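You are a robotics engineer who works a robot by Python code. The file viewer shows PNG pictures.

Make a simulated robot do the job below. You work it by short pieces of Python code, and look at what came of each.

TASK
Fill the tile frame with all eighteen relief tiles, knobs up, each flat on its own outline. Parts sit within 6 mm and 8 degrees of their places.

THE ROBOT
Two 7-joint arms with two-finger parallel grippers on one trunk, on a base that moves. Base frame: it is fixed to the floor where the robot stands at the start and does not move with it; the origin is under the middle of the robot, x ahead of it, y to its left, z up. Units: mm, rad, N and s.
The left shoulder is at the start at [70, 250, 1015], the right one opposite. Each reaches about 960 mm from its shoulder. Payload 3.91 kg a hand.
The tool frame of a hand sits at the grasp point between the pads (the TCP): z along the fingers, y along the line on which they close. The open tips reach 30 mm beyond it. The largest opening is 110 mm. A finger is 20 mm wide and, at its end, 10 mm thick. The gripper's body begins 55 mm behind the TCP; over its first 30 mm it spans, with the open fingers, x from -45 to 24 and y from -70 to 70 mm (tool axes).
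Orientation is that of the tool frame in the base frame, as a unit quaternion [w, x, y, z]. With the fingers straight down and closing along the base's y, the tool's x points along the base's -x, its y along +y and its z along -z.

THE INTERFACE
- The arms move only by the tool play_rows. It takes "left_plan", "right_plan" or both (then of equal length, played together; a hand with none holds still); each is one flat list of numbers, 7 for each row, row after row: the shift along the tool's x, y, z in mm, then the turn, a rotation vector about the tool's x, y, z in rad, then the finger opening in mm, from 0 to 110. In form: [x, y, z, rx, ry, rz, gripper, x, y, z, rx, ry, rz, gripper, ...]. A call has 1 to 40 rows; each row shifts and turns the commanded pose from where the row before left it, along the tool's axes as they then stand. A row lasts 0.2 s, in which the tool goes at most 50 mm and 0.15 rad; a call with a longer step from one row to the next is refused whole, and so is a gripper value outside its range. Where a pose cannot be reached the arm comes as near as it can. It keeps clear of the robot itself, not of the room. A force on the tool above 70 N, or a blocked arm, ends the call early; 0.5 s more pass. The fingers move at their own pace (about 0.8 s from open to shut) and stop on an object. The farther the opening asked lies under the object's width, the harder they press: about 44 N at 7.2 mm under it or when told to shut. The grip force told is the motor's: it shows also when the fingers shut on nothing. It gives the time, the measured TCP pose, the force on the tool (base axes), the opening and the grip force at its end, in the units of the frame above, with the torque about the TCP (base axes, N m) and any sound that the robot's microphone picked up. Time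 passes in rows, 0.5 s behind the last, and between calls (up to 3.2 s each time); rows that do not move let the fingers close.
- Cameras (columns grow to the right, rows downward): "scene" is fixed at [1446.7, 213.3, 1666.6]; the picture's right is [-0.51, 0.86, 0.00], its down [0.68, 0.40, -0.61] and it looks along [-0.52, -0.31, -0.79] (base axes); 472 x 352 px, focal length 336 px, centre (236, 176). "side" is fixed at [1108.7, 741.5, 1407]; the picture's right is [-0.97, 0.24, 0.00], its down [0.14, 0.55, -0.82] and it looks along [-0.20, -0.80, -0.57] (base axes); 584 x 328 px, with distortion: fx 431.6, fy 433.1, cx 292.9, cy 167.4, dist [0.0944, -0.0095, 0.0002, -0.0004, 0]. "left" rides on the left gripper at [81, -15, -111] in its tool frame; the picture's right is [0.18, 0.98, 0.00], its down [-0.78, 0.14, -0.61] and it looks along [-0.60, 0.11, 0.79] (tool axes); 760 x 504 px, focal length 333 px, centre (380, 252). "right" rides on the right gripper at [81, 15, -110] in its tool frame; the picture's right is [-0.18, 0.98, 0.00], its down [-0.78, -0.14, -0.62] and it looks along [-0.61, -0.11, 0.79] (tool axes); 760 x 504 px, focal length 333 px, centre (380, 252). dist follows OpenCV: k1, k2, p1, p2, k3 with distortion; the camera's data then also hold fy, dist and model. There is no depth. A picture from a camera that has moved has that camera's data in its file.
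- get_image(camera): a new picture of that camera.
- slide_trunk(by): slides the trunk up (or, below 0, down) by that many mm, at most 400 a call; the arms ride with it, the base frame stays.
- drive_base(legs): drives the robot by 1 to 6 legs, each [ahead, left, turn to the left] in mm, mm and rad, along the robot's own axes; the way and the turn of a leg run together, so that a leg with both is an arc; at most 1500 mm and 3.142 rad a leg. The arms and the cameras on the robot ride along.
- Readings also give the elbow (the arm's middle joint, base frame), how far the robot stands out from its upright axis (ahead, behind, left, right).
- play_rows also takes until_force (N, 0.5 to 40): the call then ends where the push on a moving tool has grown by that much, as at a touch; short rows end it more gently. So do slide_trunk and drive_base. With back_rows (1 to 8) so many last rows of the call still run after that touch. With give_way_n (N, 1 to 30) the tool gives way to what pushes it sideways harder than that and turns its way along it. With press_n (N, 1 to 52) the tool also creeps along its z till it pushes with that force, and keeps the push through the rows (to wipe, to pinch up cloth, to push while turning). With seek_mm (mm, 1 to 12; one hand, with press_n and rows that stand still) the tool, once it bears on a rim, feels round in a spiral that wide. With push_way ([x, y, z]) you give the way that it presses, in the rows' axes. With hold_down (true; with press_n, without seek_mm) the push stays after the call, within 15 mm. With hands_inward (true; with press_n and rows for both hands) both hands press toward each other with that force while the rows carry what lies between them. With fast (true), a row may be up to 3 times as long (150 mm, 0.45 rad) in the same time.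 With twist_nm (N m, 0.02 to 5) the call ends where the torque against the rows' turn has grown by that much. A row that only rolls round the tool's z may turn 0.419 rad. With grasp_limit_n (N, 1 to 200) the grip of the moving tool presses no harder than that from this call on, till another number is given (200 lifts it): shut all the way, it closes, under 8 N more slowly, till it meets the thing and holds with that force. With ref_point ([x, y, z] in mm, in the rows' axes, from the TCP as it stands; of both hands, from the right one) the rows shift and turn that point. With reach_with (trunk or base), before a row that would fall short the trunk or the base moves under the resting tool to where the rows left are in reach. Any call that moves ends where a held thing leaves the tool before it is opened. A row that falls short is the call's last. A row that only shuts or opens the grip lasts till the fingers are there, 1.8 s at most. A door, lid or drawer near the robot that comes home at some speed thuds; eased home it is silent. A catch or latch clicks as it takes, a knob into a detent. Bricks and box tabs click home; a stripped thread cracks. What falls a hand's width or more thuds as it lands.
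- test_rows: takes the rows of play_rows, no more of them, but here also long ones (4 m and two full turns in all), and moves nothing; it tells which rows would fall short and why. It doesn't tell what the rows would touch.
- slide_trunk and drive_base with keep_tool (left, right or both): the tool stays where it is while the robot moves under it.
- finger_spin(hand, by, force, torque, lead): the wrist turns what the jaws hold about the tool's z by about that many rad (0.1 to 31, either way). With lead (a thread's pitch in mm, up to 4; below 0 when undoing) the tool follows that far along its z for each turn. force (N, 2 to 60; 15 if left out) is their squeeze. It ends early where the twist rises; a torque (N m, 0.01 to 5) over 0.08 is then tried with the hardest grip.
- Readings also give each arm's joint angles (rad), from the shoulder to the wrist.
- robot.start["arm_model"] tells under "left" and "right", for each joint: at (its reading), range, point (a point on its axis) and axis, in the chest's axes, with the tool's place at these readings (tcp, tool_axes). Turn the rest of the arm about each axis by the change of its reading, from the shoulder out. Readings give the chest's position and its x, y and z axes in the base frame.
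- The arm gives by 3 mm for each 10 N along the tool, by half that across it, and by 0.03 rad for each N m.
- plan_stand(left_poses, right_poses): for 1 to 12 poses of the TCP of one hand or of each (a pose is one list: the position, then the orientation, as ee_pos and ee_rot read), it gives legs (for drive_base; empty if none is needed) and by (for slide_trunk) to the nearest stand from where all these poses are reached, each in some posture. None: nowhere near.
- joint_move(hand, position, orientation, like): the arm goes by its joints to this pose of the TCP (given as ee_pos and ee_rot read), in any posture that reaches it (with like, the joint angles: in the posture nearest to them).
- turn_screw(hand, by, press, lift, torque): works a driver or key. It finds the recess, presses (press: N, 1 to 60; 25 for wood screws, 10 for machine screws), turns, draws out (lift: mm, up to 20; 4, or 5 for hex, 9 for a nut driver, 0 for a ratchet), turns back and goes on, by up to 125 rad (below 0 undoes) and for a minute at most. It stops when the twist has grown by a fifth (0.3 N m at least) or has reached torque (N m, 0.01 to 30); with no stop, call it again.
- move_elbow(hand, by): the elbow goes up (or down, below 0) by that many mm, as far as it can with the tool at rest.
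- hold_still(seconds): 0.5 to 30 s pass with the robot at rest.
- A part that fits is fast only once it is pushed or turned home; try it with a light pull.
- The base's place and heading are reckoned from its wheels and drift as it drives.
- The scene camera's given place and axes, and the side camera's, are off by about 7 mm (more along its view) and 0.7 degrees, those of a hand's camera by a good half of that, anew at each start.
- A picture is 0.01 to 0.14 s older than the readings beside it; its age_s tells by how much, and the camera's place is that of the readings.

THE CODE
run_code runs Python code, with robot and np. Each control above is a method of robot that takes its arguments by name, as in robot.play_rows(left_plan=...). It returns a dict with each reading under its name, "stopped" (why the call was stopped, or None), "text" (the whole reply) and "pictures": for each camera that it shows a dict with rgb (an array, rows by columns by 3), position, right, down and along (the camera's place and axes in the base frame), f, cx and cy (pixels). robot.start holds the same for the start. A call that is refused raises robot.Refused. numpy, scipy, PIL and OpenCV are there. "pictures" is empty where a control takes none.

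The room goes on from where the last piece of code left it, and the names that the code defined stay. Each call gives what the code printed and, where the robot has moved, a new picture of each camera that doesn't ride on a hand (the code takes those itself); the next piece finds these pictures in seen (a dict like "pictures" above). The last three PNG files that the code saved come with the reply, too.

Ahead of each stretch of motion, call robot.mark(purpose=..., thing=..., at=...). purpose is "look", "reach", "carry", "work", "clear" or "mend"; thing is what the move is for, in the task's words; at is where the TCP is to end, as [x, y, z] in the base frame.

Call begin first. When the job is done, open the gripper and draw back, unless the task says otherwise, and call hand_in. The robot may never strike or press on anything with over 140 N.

Request:
begin()

```text
The code runs in /workdir/runs/start0.
t: 0.0
left_ee_pos: [567.6, 178.2, 962.1]
left_ee_rot: [0.0, 0.0, 1.0, 0.001]
left_wrist_force: [-0.1, -0.5, 0.3]
left_wrist_torque: [0.01, 0.0, 0.0]
left_opening: 110.2
left_gripper_force: 0.1
left_joint angles: [1.485, 0.632, -1.084, 1.775, 1.587, -2.012, 1.129]
left_elbow: [404.3, 470.0, 996.5]
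right_ee_pos: [450.6, -218.4, 1054.8]
right_ee_rot: [-0.001, 0.0, 1.0, 0.0]
right_wrist_force: [-0.3, -1.2, 0.1]
right_wrist_torque: [-0.01, 0.0, -0.02]
right_opening: 109.8
right_gripper_force: 0.0
right_joint angles: [1.78, 0.834, -1.148, 2.025, 1.981, -2.011, 1.314]
right_elbow: [345.9, -535.3, 1081.8]
trunk travel left (down, up): [-450.0, 490.0]
robot x, y, heading: [-0.9, 1.8, 0.004]
stands out: [621.0, 290.0, 555.0, 614.0]
chest position: [5.1, 0.8, 1014.4]
chest axes: [[1.0, 0.0, -0.0039], [0.0, 1.0, 0.0002], [0.0039, -0.0002, 1.0]]
at 0 s; pictures: scene, side
```

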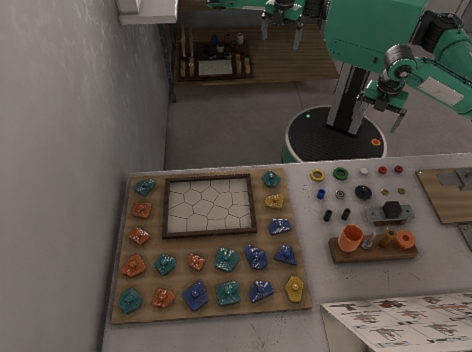

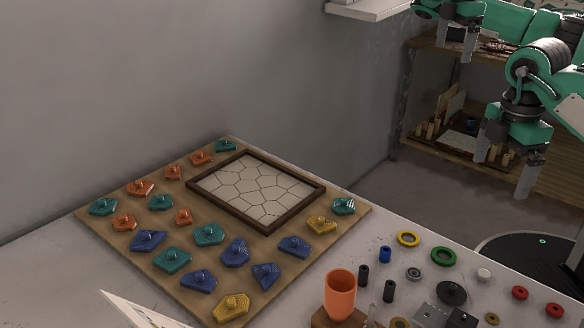

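```python
from PIL import Image
import cv2, json
print(robot.start.keys())
for k,v in robot.start.items():
    if k not in('pictures','text'): print(k,v)
for c,p in robot.start['pictures'].items():
    print(c,{k:v for k,v in p.items() if k!='rgb'})
ims={}
for c in ['left','right','scene','side']:
    r=robot.get_image(camera=c)
    p=r['pictures'][c]; ims[c]=p
    print(c,{k:v for k,v in p.items() if k!='rgb'})
Image.fromarray(ims['left']['rgb']).save('l.png')
Image.fromarray(ims['right']['rgb']).save('r.png')
Image.fromarray(ims['scene']['rgb'][150:340,90:330]).resize((1200,950),Image.BICUBIC).save('s.png')
```

```text
dict_keys(['stopped', 'text', 't', 'left_ee_pos', 'left_ee_rot', 'left_wrist_force', 'left_wrist_torque', 'left_opening', 'left_gripper_force', 'left_joint angles', 'left_elbow', 'right_ee_pos', 'right_ee_rot', 'right_wrist_force', 'right_wrist_torque', 'right_opening', 'right_gripper_force', 'right_joint angles', 'right_elbow', 'trunk travel left (down, up)', 'robot x, y, heading', 'stands out', 'chest position', 'chest axes', 'pictures', 'arm_model'])
stopped None
t 0.0
left_ee_pos [567.6, 178.2, 962.1]
left_ee_rot [0.0, 0.0, 1.0, 0.001]
left_wrist_force [-0.1, -0.5, 0.3]
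left_wrist_torque [0.01, 0.0, 0.0]
left_opening 110.2
left_gripper_force 0.1
left_joint angles [1.485, 0.632, -1.084, 1.775, 1.587, -2.012, 1.129]
left_elbow [404.3, 470.0, 996.5]
right_ee_pos [450.6, -218.4, 1054.8]
right_ee_rot [-0.001, 0.0, 1.0, 0.0]
right_wrist_force [-0.3, -1.2, 0.1]
right_wrist_torque [-0.01, 0.0, -0.02]
right_opening 109.8
right_gripper_force 0.0
right_joint angles [1.78, 0.834, -1.148, 2.025, 1.981, -2.011, 1.314]
right_elbow [345.9, -535.3, 1081.8]
trunk travel left (down, up) [-450.0, 490.0]
robot x, y, heading [-0.9, 1.8, 0.004]
stands out [621.0, 290.0, 555.0, 614.0]
chest position [5.1, 0.8, 1014.4]
chest axes [[1.0, 0.0, -0.0039], [0.0, 1.0, 0.0002], [0.0039, -0.0002, 1.0]]
arm_model {'left': {'at': [1.48562, 0.63129, -1.08367, 1.77413, 1.58703, -2.01167, 1.12958], 'range': [[-1.15192, 2.96706], [-0.40143, 2.56563], [-2.56563, 2.56563], [0.03491, 2.51327], [-2.86234, 2.86234], [-2.00713, 2.00713], [-3.00197, 3.00197]], 'point': [[66.0, 174.6, 0.6], [66.0, 250.2, 0.5], [162.6, 321.1, -7.3], [399.0, 472.0, -17.2], [462.5, 383.9, 34.0], [559.0, 178.1, 141.9], [559.4, 178.2, 86.9]], 'axis': [[0.0, -1.0, 0.0002], [0.0812, 0.0002, 0.9967], [-0.8046, -0.5901, 0.0657], [0.2036, -0.3781, -0.9031], [-0.3838, 0.8178, -0.4289], [-0.9039, -0.4277, -0.0068], [-0.0072, -0.0007, 1.0]], 'slides': [False, False, False, False, False, False, False], 'tcp': [560.4, 178.3, -48.1], 'tool_axes': [[-1.0, -0.0008, -0.0072], [-0.0008, 1.0, 0.0007], [0.0072, 0.0007, -1.0]]}, 'right': {'at': [1.78006, 0.83374, -1.14808, 2.02406, 1.98025, -2.0101, 1.31353], 'range': [[-1.15192, 2.96706], [-0.40143, 2.56563], [-2.56563, 2.56563], [0.03491, 2.51327], [-2.86234, 2.86234], [-2.00713, 2.00713], [-3.00197, 3.00197]], 'point': [[66.0, -174.2, 0.6], [66.0, -249.8, 0.7], [144.9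, -338.6, 17.7], [340.3, -533.6, 68.5], [384.0, -437.9, 126.3], [441.3, -217.7, 233.6], [441.7, -217.7, 178.6]], 'axis': [[0.0, -1.0, 0.0002], [0.2116, -0.0002, -0.9774], [0.6569, -0.7404, 0.1424], [-0.4899, -0.2756, 0.8271], [0.2276, 0.8754, 0.4264], [0.967, -0.2546, 0.0066], [0.0067, -0.0005, -1.0]], 'slides': [False, False, False, False, False, False, False], 'tcp': [442.6, -217.8, 43.6], 'tool_axes': [[-1.0, 0.0002, -0.0067], [0.0002, 1.0, -0.0005], [0.0067, -0.0005, -1.0]]}}
scene {'position': array([1446.7,  213.3, 1666.6]), 'right': array([-0.5103,  0.86  ,  0.    ]), 'down': array([ 0.6823,  0.4049, -0.6087]), 'along': array([-0.5235, -0.3107, -0.7934]), 'f': 336.1, 'cx': 236.0, 'cy': 176.0, 'age_s': 0.019}
right {'position': array([ 369.7, -202.6, 1163.8]), 'right': array([1.784e-01, 9.840e-01, 6.000e-04]), 'down': array([ 0.776 , -0.1411,  0.6148]), 'along': array([ 0.605 , -0.1092, -0.7887]), 'f': 332.7, 'cx': 380.0, 'cy': 252.0, 'age_s': 0.034}
left {'position': array([ 487.6,  163.4, 1071.9]), 'right': array([-1.791e-01,  9.839e-01,  3.000e-04]), 'down': array([0.7763, 0.1411, 0.6143]), 'along': array([ 0.6043,  0.1102, -0.7891]), 'f': 332.7, 'cx': 380.0, 'cy': 252.0, 'age_s': 0.03}
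side {'position': array([1108.7,  741.5, 1407. ]), 'right': array([-0.971 ,  0.2392,  0.    ]), 'down': array([ 0.1354,  0.5499, -0.8242]), 'along': array([-0.1971, -0.8003, -0.5663]), 'f': 431.6, 'cx': 292.9, 'cy': 167.4, 'fy': 433.1, 'dist': array([ 0.0944, -0.0095,  0.0002, -0.0004,  0.    ]), 'model': 'radial', 'age_s': 0.047}
left {'position': array([ 487.6,  163.4, 1071.9]), 'right': array([-1.791e-01,  9.839e-01,  3.000e-04]), 'down': array([0.7763, 0.1411, 0.6143]), 'along': array([ 0.6043,  0.1102, -0.7891]), 'f': 332.7, 'cx': 380.0, 'cy': 252.0, 'age_s': 0.03}
right {'position': array([ 369.7, -202.6, 1163.8]), 'right': array([1.784e-01, 9.840e-01, 6.000e-04]), 'down': array([ 0.776 , -0.1411,  0.6148]), 'along': array([ 0.605 , -0.1092, -0.7887]), 'f': 332.7, 'cx': 380.0, 'cy': 252.0, 'age_s': 0.034}
scene {'position': array([1446.7,  213.3, 1666.6]), 'right': array([-0.5103,  0.86  ,  0.    ]), 'down': array([ 0.6823,  0.4049, -0.6087]), 'along': array([-0.5235, -0.3107, -0.7934]), 'f': 336.1, 'cx': 236.0, 'cy': 176.0, 'age_s': 0.019}
side {'position': array([1108.7,  741.5, 1407. ]), 'right': array([-0.971 ,  0.2392,  0.    ]), 'down': array([ 0.1354,  0.5499, -0.8242]), 'along': array([-0.1971, -0.8003, -0.5663]), 'f': 431.6, 'cx': 292.9, 'cy': 167.4, 'fy': 433.1, 'dist': array([ 0.0944, -0.0095,  0.0002, -0.0004,  0.    ]), 'model': 'radial', 'age_s': 0.047}
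at 0 s; pictures: l.png, r.png, s.png
```

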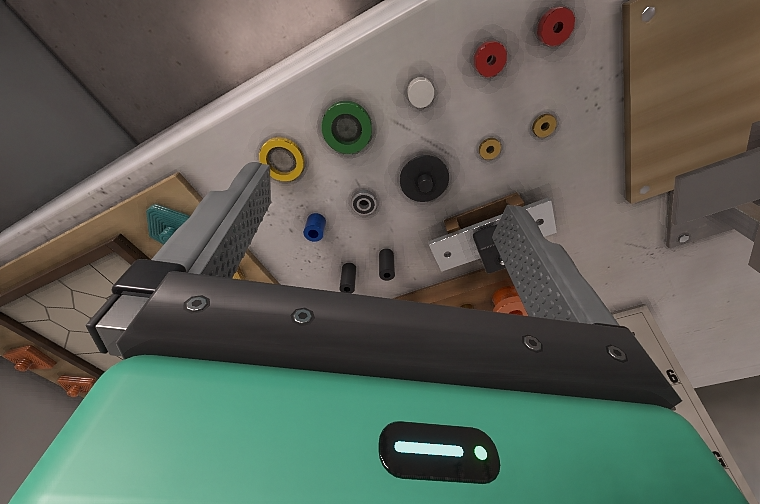

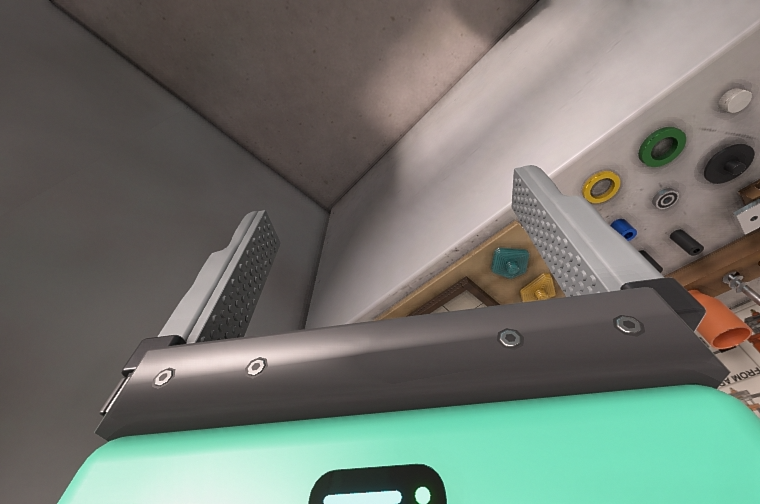

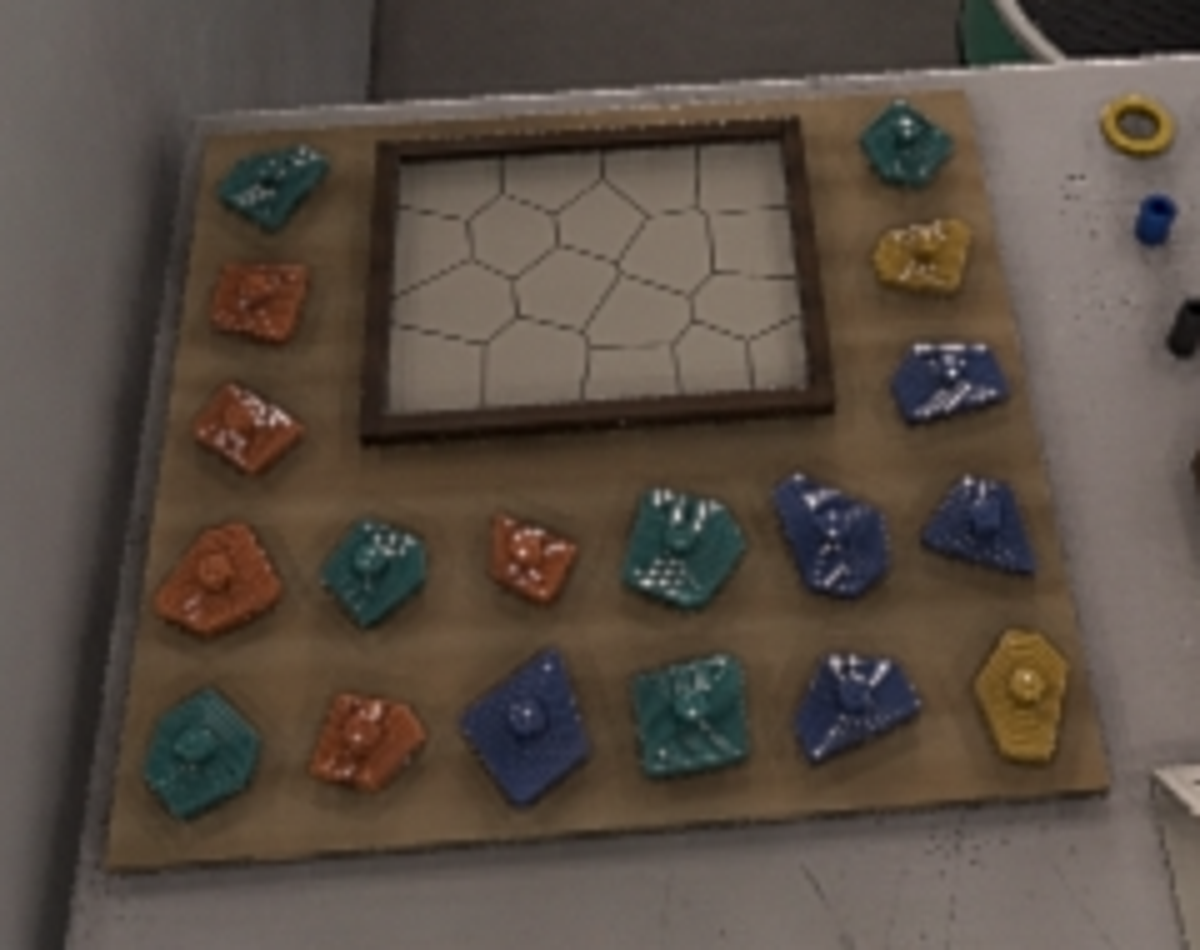

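```python
from scipy.spatial.transform import Rotation as Rot
def camR(p): return np.array([p['right'],p['down'],p['along']],float)
def Kd(p):
    K=np.array([[p['f'],0,p['cx']],[0,p.get('fy',p['f']),p['cy']],[0,0,1.]])
    return K,np.array(p.get('dist',np.zeros(5)),float)
def proj(p,X):
    X=np.atleast_2d(np.array(X,float)); c=(X-p['position'])@camR(p).T
    K,d=Kd(p)
    x=c[:,0]/c[:,2]; y=c[:,1]/c[:,2]; r2=x*x+y*y
    k=1+d[0]*r2+d[1]*r2*r2
    xd=x*k+2*d[2]*x*y+d[3]*(r2+2*x*x); yd=y*k+d[2]*(r2+2*y*y)+2*d[3]*x*y
    return np.c_[K[0,0]*xd+K[0,2],K[1,1]*yd+K[1,2]]
def ray(p,uv):
    uv=np.atleast_2d(np.array(uv,float)); K,d=Kd(p)
    n=cv2.undistortPoints(uv.reshape(-1,1,2),K,d).reshape(-1,2)
    v=np.c_[n,np.ones(len(n))]@camR(p)
    return v/np.linalg.norm(v,axis=1,keepdims=True)
def onz(p,uv,z):
    v=ray(p,uv); t=(z-p['position'][2])/v[:,2]
    return p['position']+v*t[:,None]
def tri(obs):
    A=np.zeros((3,3));b=np.zeros(3)
    for p,uv in obs:
        v=ray(p,uv)[0];M=np.eye(3)-np.outer(v,v);A+=M;b+=M@p['position']
    X=np.linalg.solve(A,b)
    return X,[float(np.linalg.norm(proj(p,X)[0]-uv)) for p,uv in obs]
def crop(p,x0,y0,x1,y1,s,name):
    im=Image.fromarray(p['rgb'][y0:y1,x0:x1]).resize(((x1-x0)*s,(y1-y0)*s),Image.BICUBIC); im.save(name); return im
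crop(ims['side'],60,125,390,328,4,'a.png')
crop(ims['left'],0,150,300,420,4,'b.png')
crop(ims['right'],380,150,700,350,4,'c.png')
```

```text
at 0 s; pictures: a.png, b.png, c.png
```

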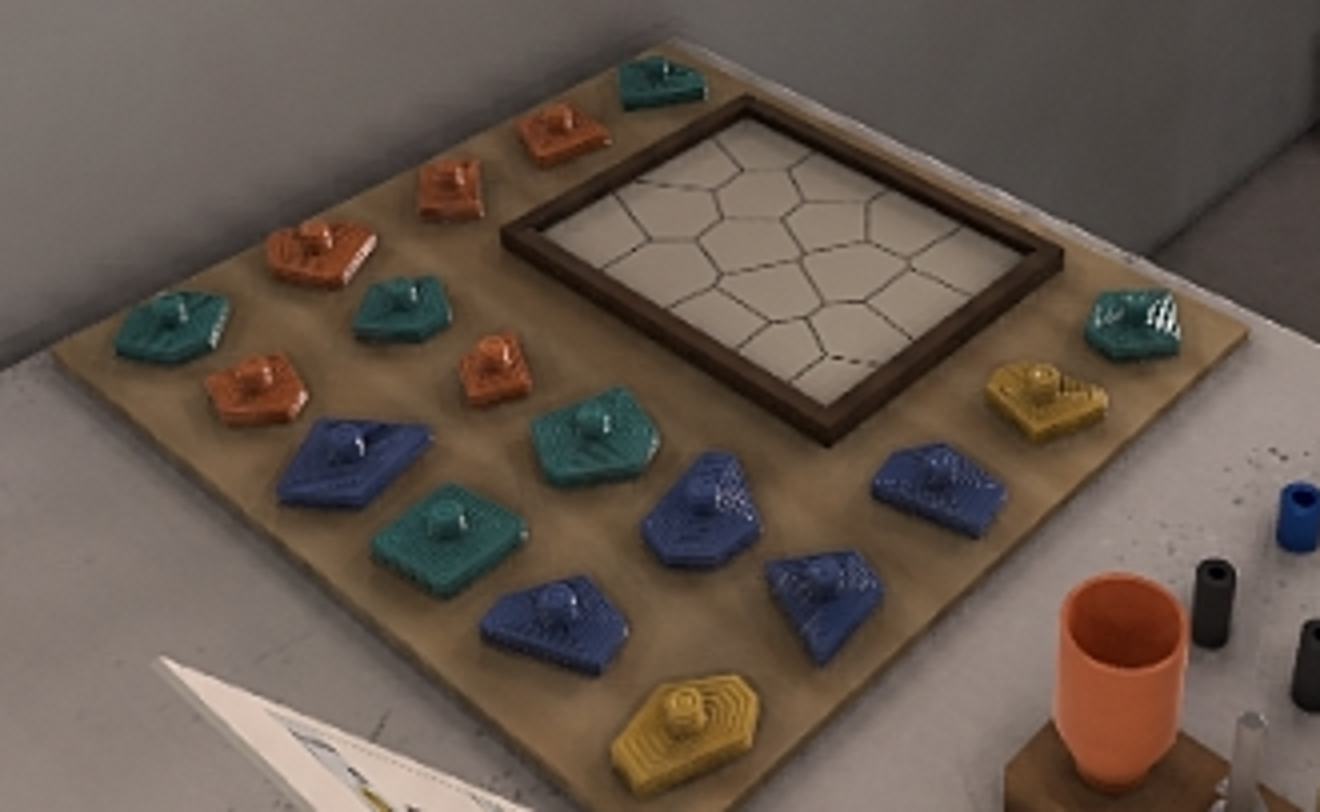

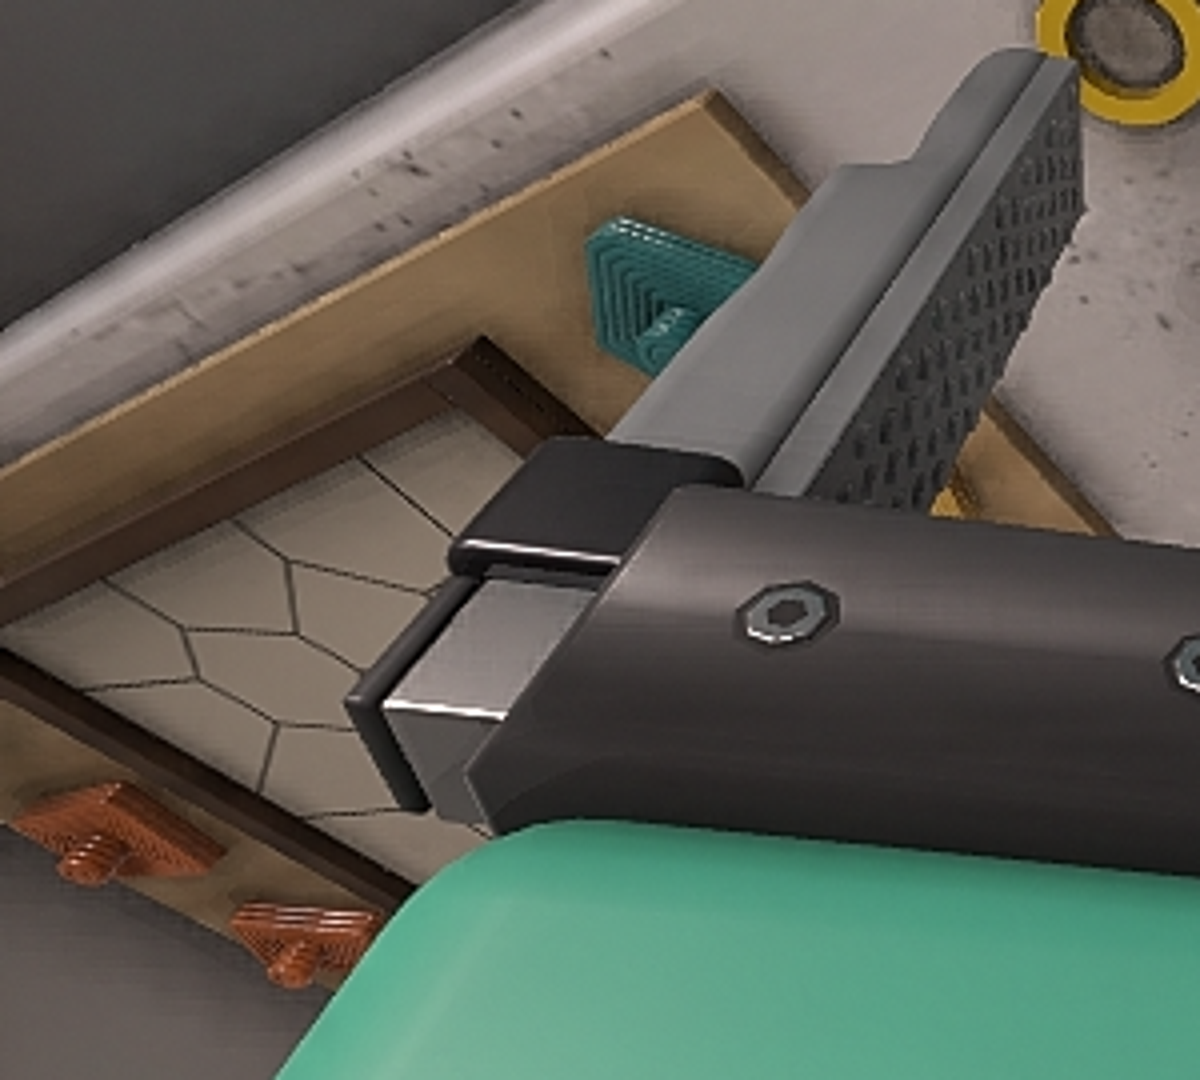

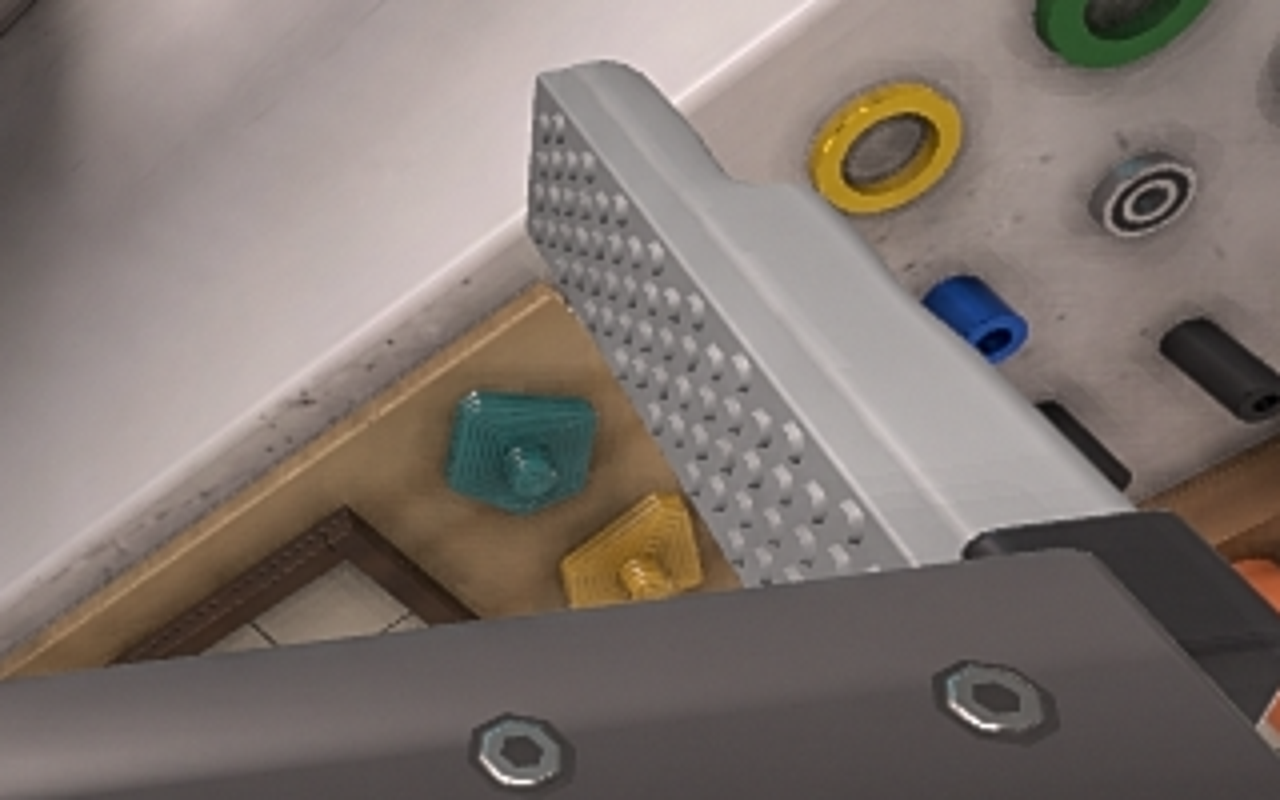

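```python
def uvc(o,s): return lambda u,v: np.array([(u+.5)/s-.5+o[0],(v+.5)/s-.5+o[1]])
S=uvc((90,150),5);D=uvc((60,125),4);L=uvc((0,150),4);Rr=uvc((380,150),4)
sc,sd,lc,rc=ims['scene'],ims['side'],ims['left'],ims['right']
np.set_printoptions(precision=1,suppress=True,linewidth=170)
print('board NL',tri([(sc,S(965,92)),(sd,D(1248,330)),(lc,L(705,95)),(rc,Rr(545,290))]))
print('board NL hand',tri([(lc,L(705,95)),(rc,Rr(545,290))]))
print('board NR',tri([(sc,S(205,138)),(sd,D(668,44))]))
print('board FR',tri([(sc,S(108,868)),(sd,D(52,350))]))
print('frame NL',tri([(sc,S(800,117)),(sd,D(1063,249)),(lc,L(455,362)),(rc,Rr(345,530))]))
print('frame NR',tri([(sc,S(378,142)),(sd,D(748,95))]))
print('frame FR',tri([(sc,S(362,435)),(sd,D(502,232))]))
print('frame FL',tri([(sc,S(833,403)),(sd,D(829,425))]))
print('vertex',tri([(sc,S(619,264)),(sd,D(803,257))]))
print('vertex',tri([(sc,S(603,181)),(sd,D(869,201)),(lc,L(289,562))]))
print('vertex',tri([(sc,S(502,195)),(sd,D(791,169)),(lc,L(184,627))]))
print('knob',tri([(sc,S(1025,683)),(sd,D(684,700))]))
print('knob',tri([(sc,S(903,130)),(sd,D(1137,305)),(rc,Rr(533,477))]))
```

```text
board NL (array([700.4, -38.3, 703.7]), [2.1270650731549927, 4.273863775831479, 6.824751542558852, 1.344749635302695])
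board NL hand (array([693. , -39.5, 713. ]), [1.1853153987347675, 0.8677684537700585])
board NR (array([1021.2, -477.4,  709.8]), [2.337035903507579, 2.6126169459399713])
board FR (array([1422.8, -188.8,  713.1]), [3.7356643280462873, 4.259380468313246])
frame NL (array([ 798.6, -123.4,  725. ]), [2.4744949708236406, 4.115531531979066, 5.74626863671066, 1.2185225677119647])
frame NR (array([ 973.3, -355.9,  729.9]), [2.862568339126999, 3.3550611883063137])
frame FR (array([1156.7, -224.7,  729.2]), [3.0796505734736974, 3.6291281856506434])
frame FL (array([986. ,  12.1, 729.3]), [1.9004939561164087, 2.6123708738641818])
vertex (array([ 967.9, -160. ,  722.2]), [2.8548669372554043, 3.626106987885988])
vertex (array([ 910.5, -216. ,  717.5]), [2.0824572760199347, 3.4905106835222623, 5.287272401753739])
vertex (array([ 955.8, -269.3,  716.8]), [2.0695756291268, 3.5148077048401642, 5.38614403947159])
knob (array([1089.2,  189.5,  738.6]), [2.2170252434796875, 3.3294507461559997])
knob (array([777.6, -46.2, 733. ]), [2.329679483878289, 3.3181815724200576, 0.7542836400155566])
at 0 s; pictures: none, as the robot has not moved
```

```python
th0=np.radians(35.8)
A_=np.array([np.cos(th0),np.sin(th0),0]);L_=np.array([-np.sin(th0),np.cos(th0),0])
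def TL(X): X=np.atleast_2d(X); return np.c_[X@A_,X@L_,X[:,2]]
print('floor corner',TL(onz(rc,[[330,208],[50,0],[190,105],[540,0],[435,105]],0)))
print('table edge',TL(onz(rc,[[548,178],[585,151],[760,20]],705)),TL(onz(lc,[[0,232],[160,150],[380,0]],705)))
print('board',TL(np.array([[693,-39.5,713],[1021,-477,710],[1423,-189,713]])))
print('scene edge',TL(onz(sc,[S(195,120),S(68,940),S(1200,58)],705)))
print('side wall',TL(onz(sd,[D(0,372),D(672,36)],705)))
Image.fromarray(sc['rgb']).resize((472*3,352*3),Image.BICUBIC).save('a.png')
Image.fromarray(sd['rgb']).resize((584*3,328*3),Image.BICUBIC).save('b.png')
r=robot.test_rows(right_plan=[-100,0,100,0,0,0,50]); print(r)
```

```text
floor corner [[  510.7 -1011.3     0. ]
 [ -469.5 -1029.8     0. ]
 [  -66.8 -1025.2     0. ]
 [  514.5   -82.1     0. ]
 [  515.3  -464.7     0. ]]
table edge [[ 513.1 -363.6  705. ]
 [ 512.9 -306.4  705. ]
 [ 508.7  -99.2  705. ]] [[ 500.1 -718.7  705. ]
 [ 510.5 -436.8  705. ]
 [ 495.5 -154.7  705. ]]
board [[ 539.  -437.4  713. ]
 [ 549.1 -984.1  710. ]
 [1043.6 -985.7  713. ]]
scene edge [[  517.6  -994.4   705. ]
 [ 1066.5 -1003.8   705. ]
 [  525.1  -253.4   705. ]]
side wall [[1079.  -998.3  705. ]
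 [ 544.7 -993.8  705. ]]
{'stopped': None, 'text': 'every row is in reach', 'every row is in reach': '', 'pictures': {}}
at 0 s; pictures: scene, side, a.png, b.png
```

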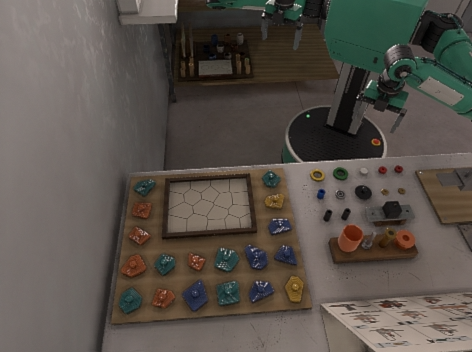

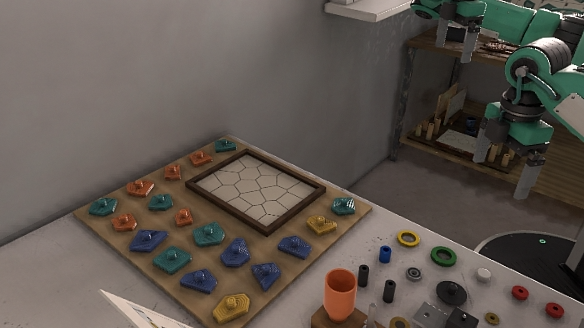

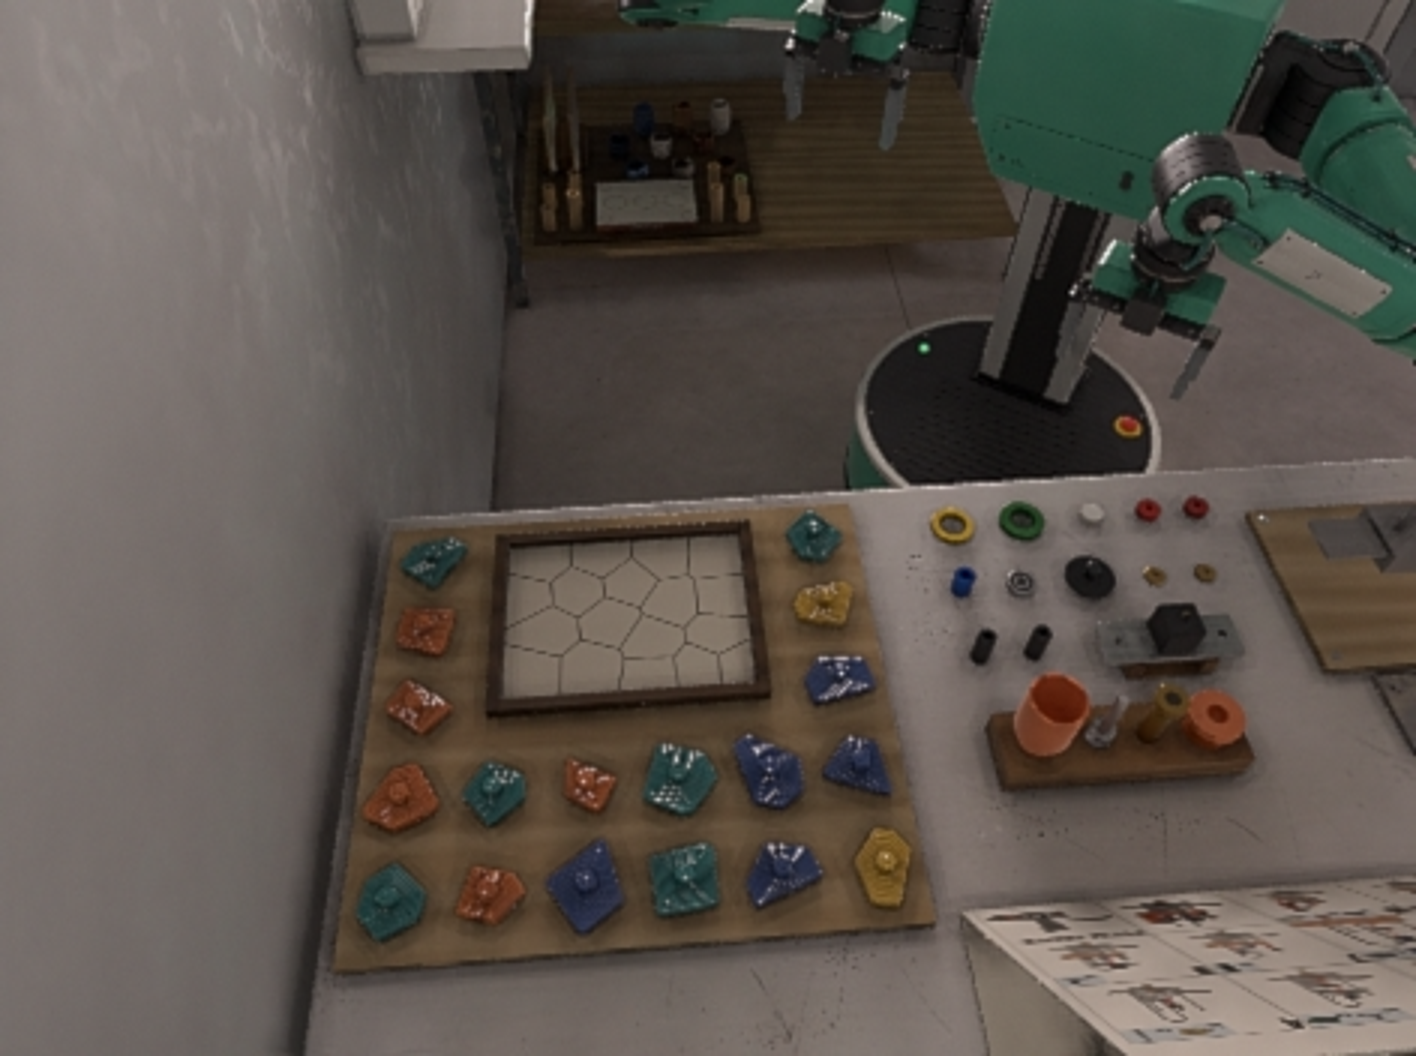

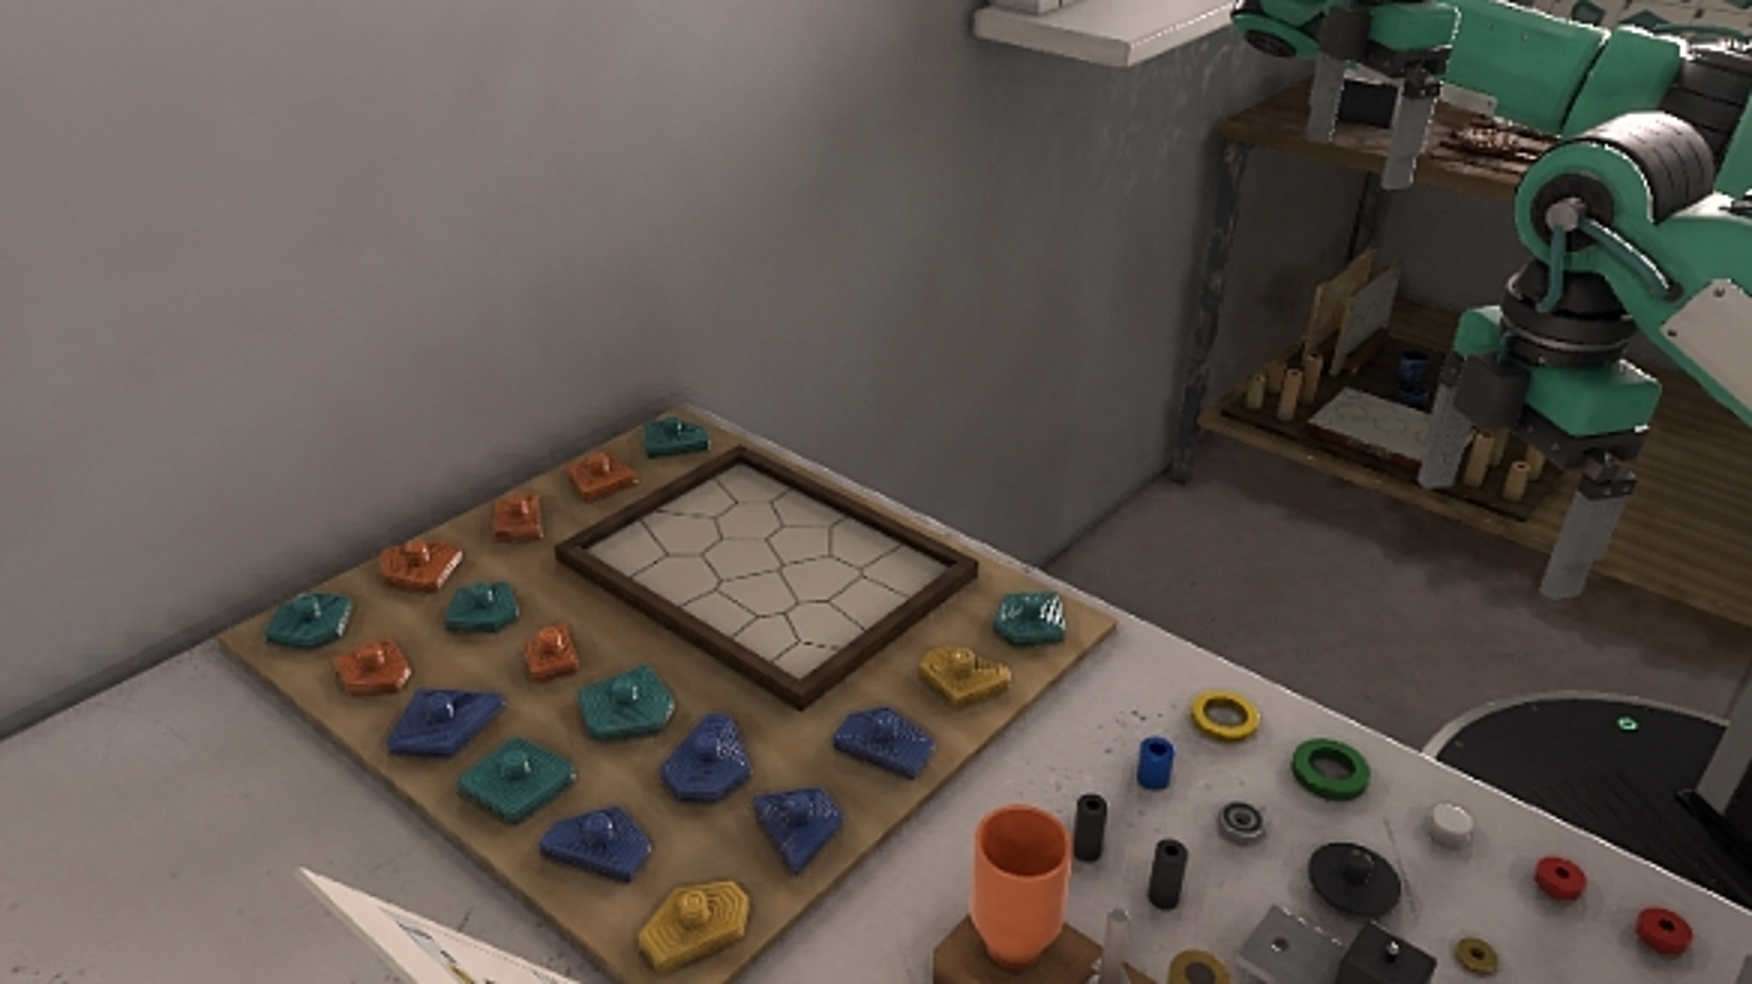

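```python
U=uvc((0,0),3)
for n,a,b in [('sill out top',(530,48),(1130,42)),('sill out bot',(528,68),(1127,66)),('sill in top',(360,45),(975,10)),('cup',(1058,700),(1021,840)),('stand',(963,913),(301,869)),('shelf leg',(520,303),(1182,482)),('ltip',(1180,393),(1562,597)),('rtip',(886,146),(1398,187)),('rtip2',(793,119),(1320,141))]:
    X,e=tri([(sc,U(*a)),(sd,U(*b))]); print(n,X,TL(X),e)
# rough tile knobs
kn_s={'a':(270,185),'b':(260,295),'c':(245,425),'d':(215,572),'e':(370,560),'f':(522,550),'g':(683,535),'h':(830,528),'i':(985,515),'j':(195,742),'k':(362,735),'l':(527,718),'m':(692,700),'n':(855,695),'o':(1025,683),'p':(950,372),'q':(922,245),'r':(903,132)}
for k,v in kn_s.items(): print(k,TL(onz(sc,[S(*v)],738)))
AM=robot.start['arm_model']
def fk(hand,q,full=False):
    m=AM[hand];R=np.eye(3);t=np.zeros(3);pts=[]
    for i in range(7):
        p=np.array(m['point'][i]);ax=np.array(m['axis'][i]);ax=ax/np.linalg.norm(ax)
        pts.append(R@p+t)
        Ri=Rot.from_rotvec(ax*(q[i]-m['at'][i])).as_matrix()
        t=R@(p-Ri@p)+t;R=R@Ri
    T=R@np.array(m['tcp'])+t;Rt=R@np.array(m['tool_axes']).T
    return (T,Rt,np.array(pts)) if full else (T,Rt)
print(fk('right',AM['right']['at'],True))
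print(fk('right',np.zeros(7),True))
```

```text
sill out top [ 482.1 -626.9 1014.2] [[  24.3 -790.5 1014.2]] [2.9848633070549804, 3.5330873724692435]
sill out bot [ 477.8 -638.3  984.2] [[  14.1 -797.2  984.2]] [2.58764072686685, 3.068890179085626]
sill in top [ 602.2 -802.7 1018.4] [[   18.8 -1003.3  1018.4]] [4.67982078226604, 5.024830476350287]
cup [904.8 266.6 826.9] [[ 889.8 -313.   826.9]] [1.6835370569789074, 2.734887686104696]
stand [1221.6  281.   964.4] [[1155.2 -486.7  964.4]] [27.188237947201216, 42.14439199981899]
shelf leg [    5.5 -1193.4     5.1] [[-693.7 -971.1    5.1]] [2.856827495561519, 3.6272705657513233]
ltip [576.8 251.  933.1] [[ 614.7 -133.9  933.1]] [2.3522513868565946, 4.222548656401907]
rtip [ 459.7 -143.  1022.4] [[ 289.2 -384.9 1022.4]] [2.1720410122431955, 3.173107362965295]
rtip2 [ 462.2 -259.9 1021.3] [[ 222.8 -481.2 1021.3]] [2.112364539276856, 2.9085256333304077]
a [[ 605.7 -926.8  738. ]]
b [[ 693.8 -926.4  738. ]]
c [[ 787.8 -928.   738. ]]
d [[ 882.1 -937.1  738. ]]
e [[ 882.7 -847.9  738. ]]
f [[ 884.4 -759.6  738. ]]
g [[ 883.5 -665.1  738. ]]
h [[ 886.9 -578.5  738. ]]
i [[ 886.9 -485.9  738. ]]
j [[ 979.6 -938.5  738. ]]
k [[ 983.9 -848.   738. ]]
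l [[ 982.7 -758.1  738. ]]
m [[ 980.9 -667.1  738. ]]
n [[ 986.2 -576.9  738. ]]
o [[ 988.  -481.8  738. ]]
p [[ 789.8 -490.4  738. ]]
q [[ 693.7 -492.9  738. ]]
r [[ 599.1 -491.2  738. ]]
(array([ 442.6, -217.8,   43.6]), array([[-1.,  0.,  0.],
       [ 0.,  1., -0.],
       [-0., -0., -1.]]), array([[  66. , -174.2,    0.6],
       [  66. , -249.8,    0.7],
       [ 144.9, -338.6,   17.7],
       [ 340.3, -533.6,   68.5],
       [ 384. , -437.9,  126.3],
       [ 441.3, -217.7,  233.6],
       [ 441.7, -217.7,  178.6]]))
(array([  70. , -250. , -959.3]), array([[-1.,  0.,  0.],
       [ 0.,  1., -0.],
       [-0., -0., -1.]]), array([[  66. , -174.2,    0.6],
       [  66.1, -249.8,    0.6],
       [  66.5, -249.8, -119.4],
       [  87.6, -249.8, -399.3],
       [  68.2, -249.9, -517.7],
       [  69.2, -249.9, -769.3],
       [  69.5, -250. , -824.3]]))
at 0 s; pictures: none, as the robot has not moved
```

```python
def TW(a,l,z): 
    a=np.asarray(a,float);l=np.asarray(l,float)
    return a[...,None]*A_+l[...,None]*L_+np.asarray(z,float)[...,None]*np.array([0,0,1.])
def rect(p,a0,a1,l0,l1,z,s,interp=cv2.INTER_CUBIC):
    # picture up = +a, picture right = -l ; a1 top, l1 left
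    aa=a1-(np.arange(int((a1-a0)*s))+.5)/s; ll=l1-(np.arange(int((l1-l0)*s))+.5)/s
    Lg,Ag=np.meshgrid(ll,aa)
    X=TW(Ag,Lg,np.full_like(Ag,z)).reshape(-1,3)
    uv=proj(p,X).reshape(*Ag.shape,2).astype(np.float32)
    behind=(((X-p['position'])@p['along'])<=1).reshape(Ag.shape); uv[behind]=-100
    return cv2.remap(p['rgb'],uv[...,0],uv[...,1],interp)
def gam(im,g=0.7): return (255*(im/255.)**g).astype(np.uint8)
Image.fromarray(gam(rect(sc,520,1060,-1010,-420,720,2))).save('a.png')
Image.fromarray(gam(rect(sd,520,1060,-1010,-420,720,2))).save('b.png')
print(TL(onz(sc,[U(1250,513),U(1322,668)],712)))
for z in (250,280,310): print(z,onz(sc,[U(857,400),U(1160,430),U(990,318)],z))
```

```text
[[602.6  45.1 712. ]
 [815.9  34.  712. ]]
250 [[  89.2 -254.5  250. ]
 [-134.2  279.4  250. ]
 [-272.9 -118.   250. ]]
280 [[ 117.9 -244.6  280. ]
 [-100.8  278.   280. ]
 [-236.5 -111.   280. ]]
310 [[ 146.7 -234.7  310. ]
 [ -67.3  276.6  310. ]
 [-200.1 -104.   310. ]]
at 0 s; pictures: a.png, b.png
```

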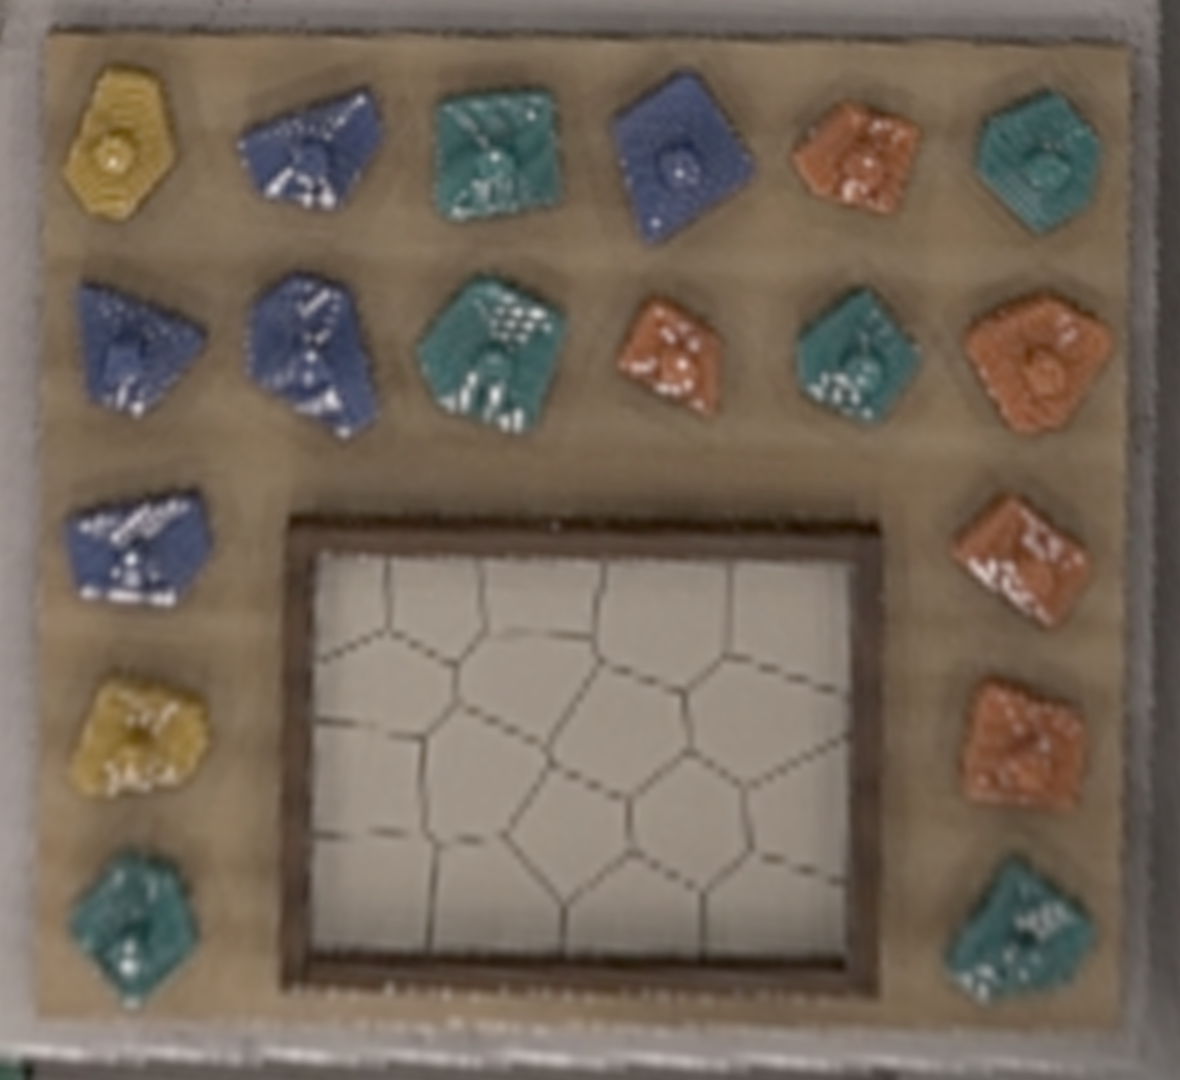

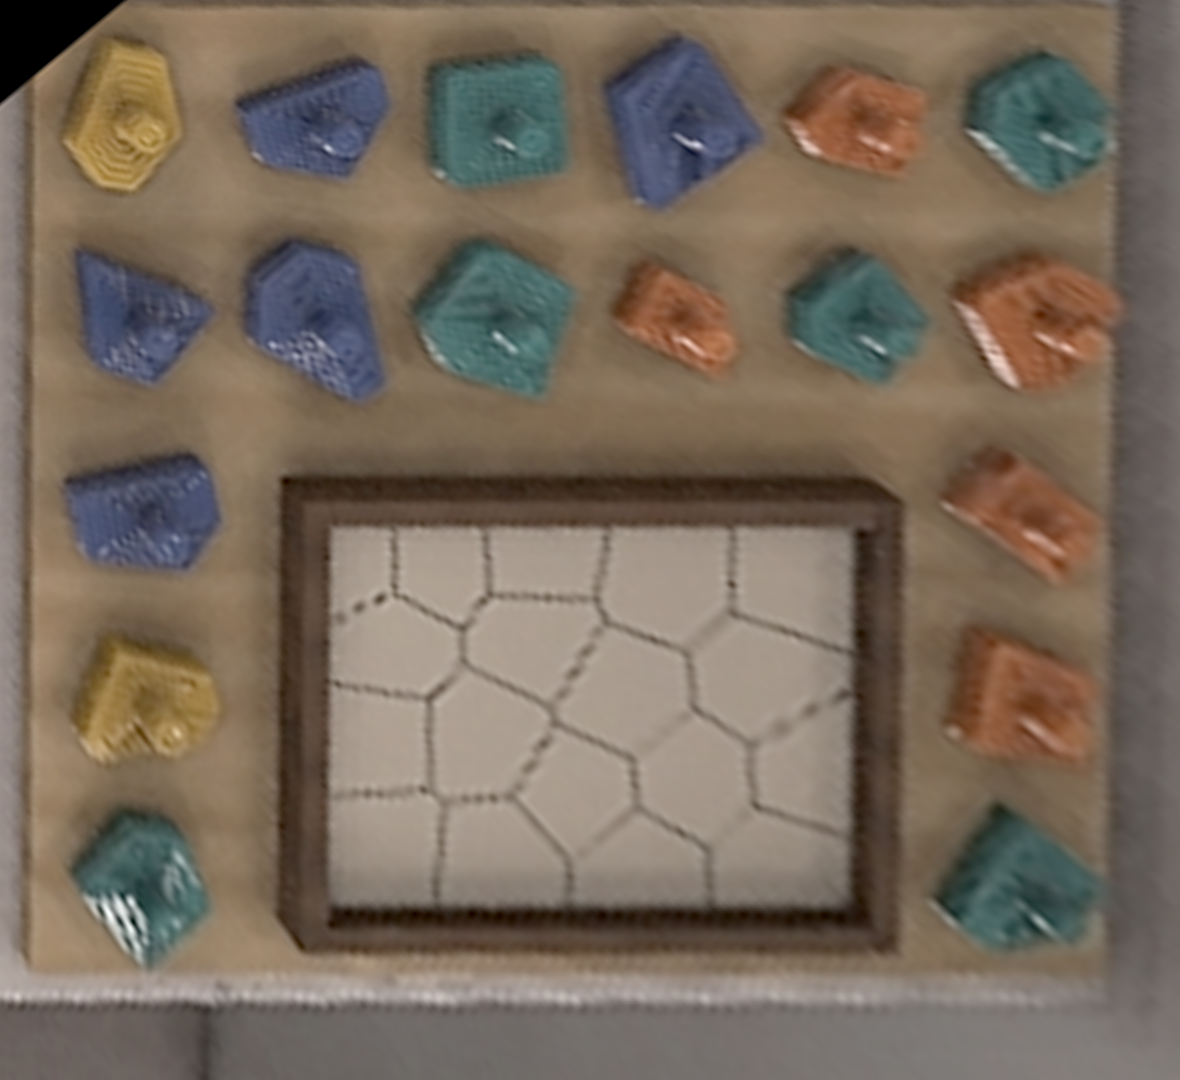

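```python
from scipy.optimize import least_squares
rng_=np.array(AM['right']['range'])
def Rdown(psi):
    # psi: world heading of the tool's -x (the way the camera looks)
    x=-np.array([np.cos(psi),np.sin(psi),0]);z=np.array([0,0,-1.]);return np.c_[x,np.cross(z,x),z]
def ik(Pc,Rc,q0,w=0.02,hand='right'):
    def f(q):
        T,R,pts=fk(hand,q,True)
        return np.r_[T-Pc,200*Rot.from_matrix(R@Rc.T).as_rotvec(),w*(pts[3,2]+420)]
    s=least_squares(f,np.clip(q0,rng_[:,0]+.06,rng_[:,1]-.06),bounds=(rng_[:,0]+.05,rng_[:,1]-.05))
    return s.x,np.linalg.norm(s.fun[:6])
pts_t=[(606,-927),(790,-930),(980,-938),(982,-758),(988,-482),(790,-490),(599,-491),(600,-600),(600,-820),(760,-820),(760,-600)]
np.set_printoptions(precision=2)
for (a0,l0,h,zc) in [(180,-436,33,1180),(180,-430,22,1170)]:
    print(a0,l0,h,zc)
    Rz=Rot.from_euler('z',h,degrees=True).as_matrix()
    for a,l in pts_t:
        Pc=Rz.T@np.array([a-a0,l-l0,765-zc]);Pc[0]-=5
        q,e=ik(Pc,Rdown(np.radians(-h)),np.array([.6,.6,-.3,1.7,.3,-1.6,0]))
        el=Rz@fk('right',q,True)[2][3]+np.array([a0,l0,zc])
        print((a,l),q,round(e,1),el.round())
```

```text
180 -436 33 1180
(606, -927) [-1.1   2.2  -0.96  1.99  1.73  0.55  0.79] 0.1 [ 723. -779. 1271.]
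(790, -930) [-0.07  0.48  1.08  1.58  0.3  -1.96 -0.43] 0.1 [ 470. -783.  833.]
(980, -938) [ 0.51  0.74  0.87  0.8   0.   -1.67 -0.5 ] 0.1 [ 651. -763.  938.]
(982, -758) [ 0.49  0.47  0.7   1.17  0.   -1.83 -0.24] 0.0 [ 626. -673.  878.]
(988, -482) [ 0.63  0.23  0.3   1.17  0.   -1.83  0.2 ] 0.0 [ 629. -557.  878.]
(790, -490) [ 0.13  0.48 -0.04  1.88  0.52 -1.96  0.77] 0.1 [ 528. -728.  831.]
(599, -491) [-0.23  0.5  -0.19  2.34  0.47 -1.96  1.09] 0.1 [ 425. -799.  832.]
(600, -600) [-0.48  0.29  0.28  2.4   0.41 -1.96  0.61] 0.1 [ 304. -796.  832.]
(600, -820) [ 1.98  2.52 -2.37  2.21  0.97 -1.37  0.47] 0.2 [ 267. -970. 1041.]
(760, -820) [ 2.67  2.52 -2.42  1.86  0.78 -1.78  0.21] 0.0 [ 396. -886.  892.]
(760, -600) [-0.13  0.49  0.26  2.01  0.55 -1.96  0.58] 0.1 [ 458. -785.  831.]
180 -430 22 1170
(606, -927) [ 2.36  2.52 -2.32  2.    0.93 -1.66  0.08] 0.1 [ 232. -944.  935.]
(790, -930) [ 0.09  0.52  0.74  1.54  0.33 -1.96 -0.32] 0.1 [ 456. -815.  833.]
(980, -938) [ 0.76  0.64  0.56  0.67  0.   -1.62 -0.44] 0.2 [ 640. -781.  956.]
(982, -758) [ 0.67  0.38  0.44  1.04  0.   -1.79 -0.19] 0.1 [ 618. -691.  893.]
(988, -482) [ 0.78  0.11  0.11  0.97  0.   -1.76  0.23] 0.1 [ 626. -568.  904.]
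(790, -490) [ 0.35  0.42 -0.3   1.77  0.53 -1.96  0.77] 0.1 [ 527. -727.  831.]
(599, -491) [ 0.08  0.57 -0.52  2.26  0.58 -1.96  1.19] 0.1 [ 454. -812.  831.]
(600, -600) [-0.26  0.53 -0.06  2.34  0.54 -1.96  0.82] 0.1 [ 349. -849.  831.]
(600, -820) [ 2.    2.11 -2.52  2.2   1.04 -1.27  0.66] 0.6 [  308. -1024.  1073.]
(760, -820) [-0.08  0.54  0.5   1.81  0.55 -1.96  0.07] 0.1 [ 406. -837.  831.]
(760, -600) [ 0.12  0.53 -0.07  1.92  0.59 -1.96  0.64] 0.1 [ 469. -801.  831.]
at 0 s; pictures: none, as the robot has not moved
```

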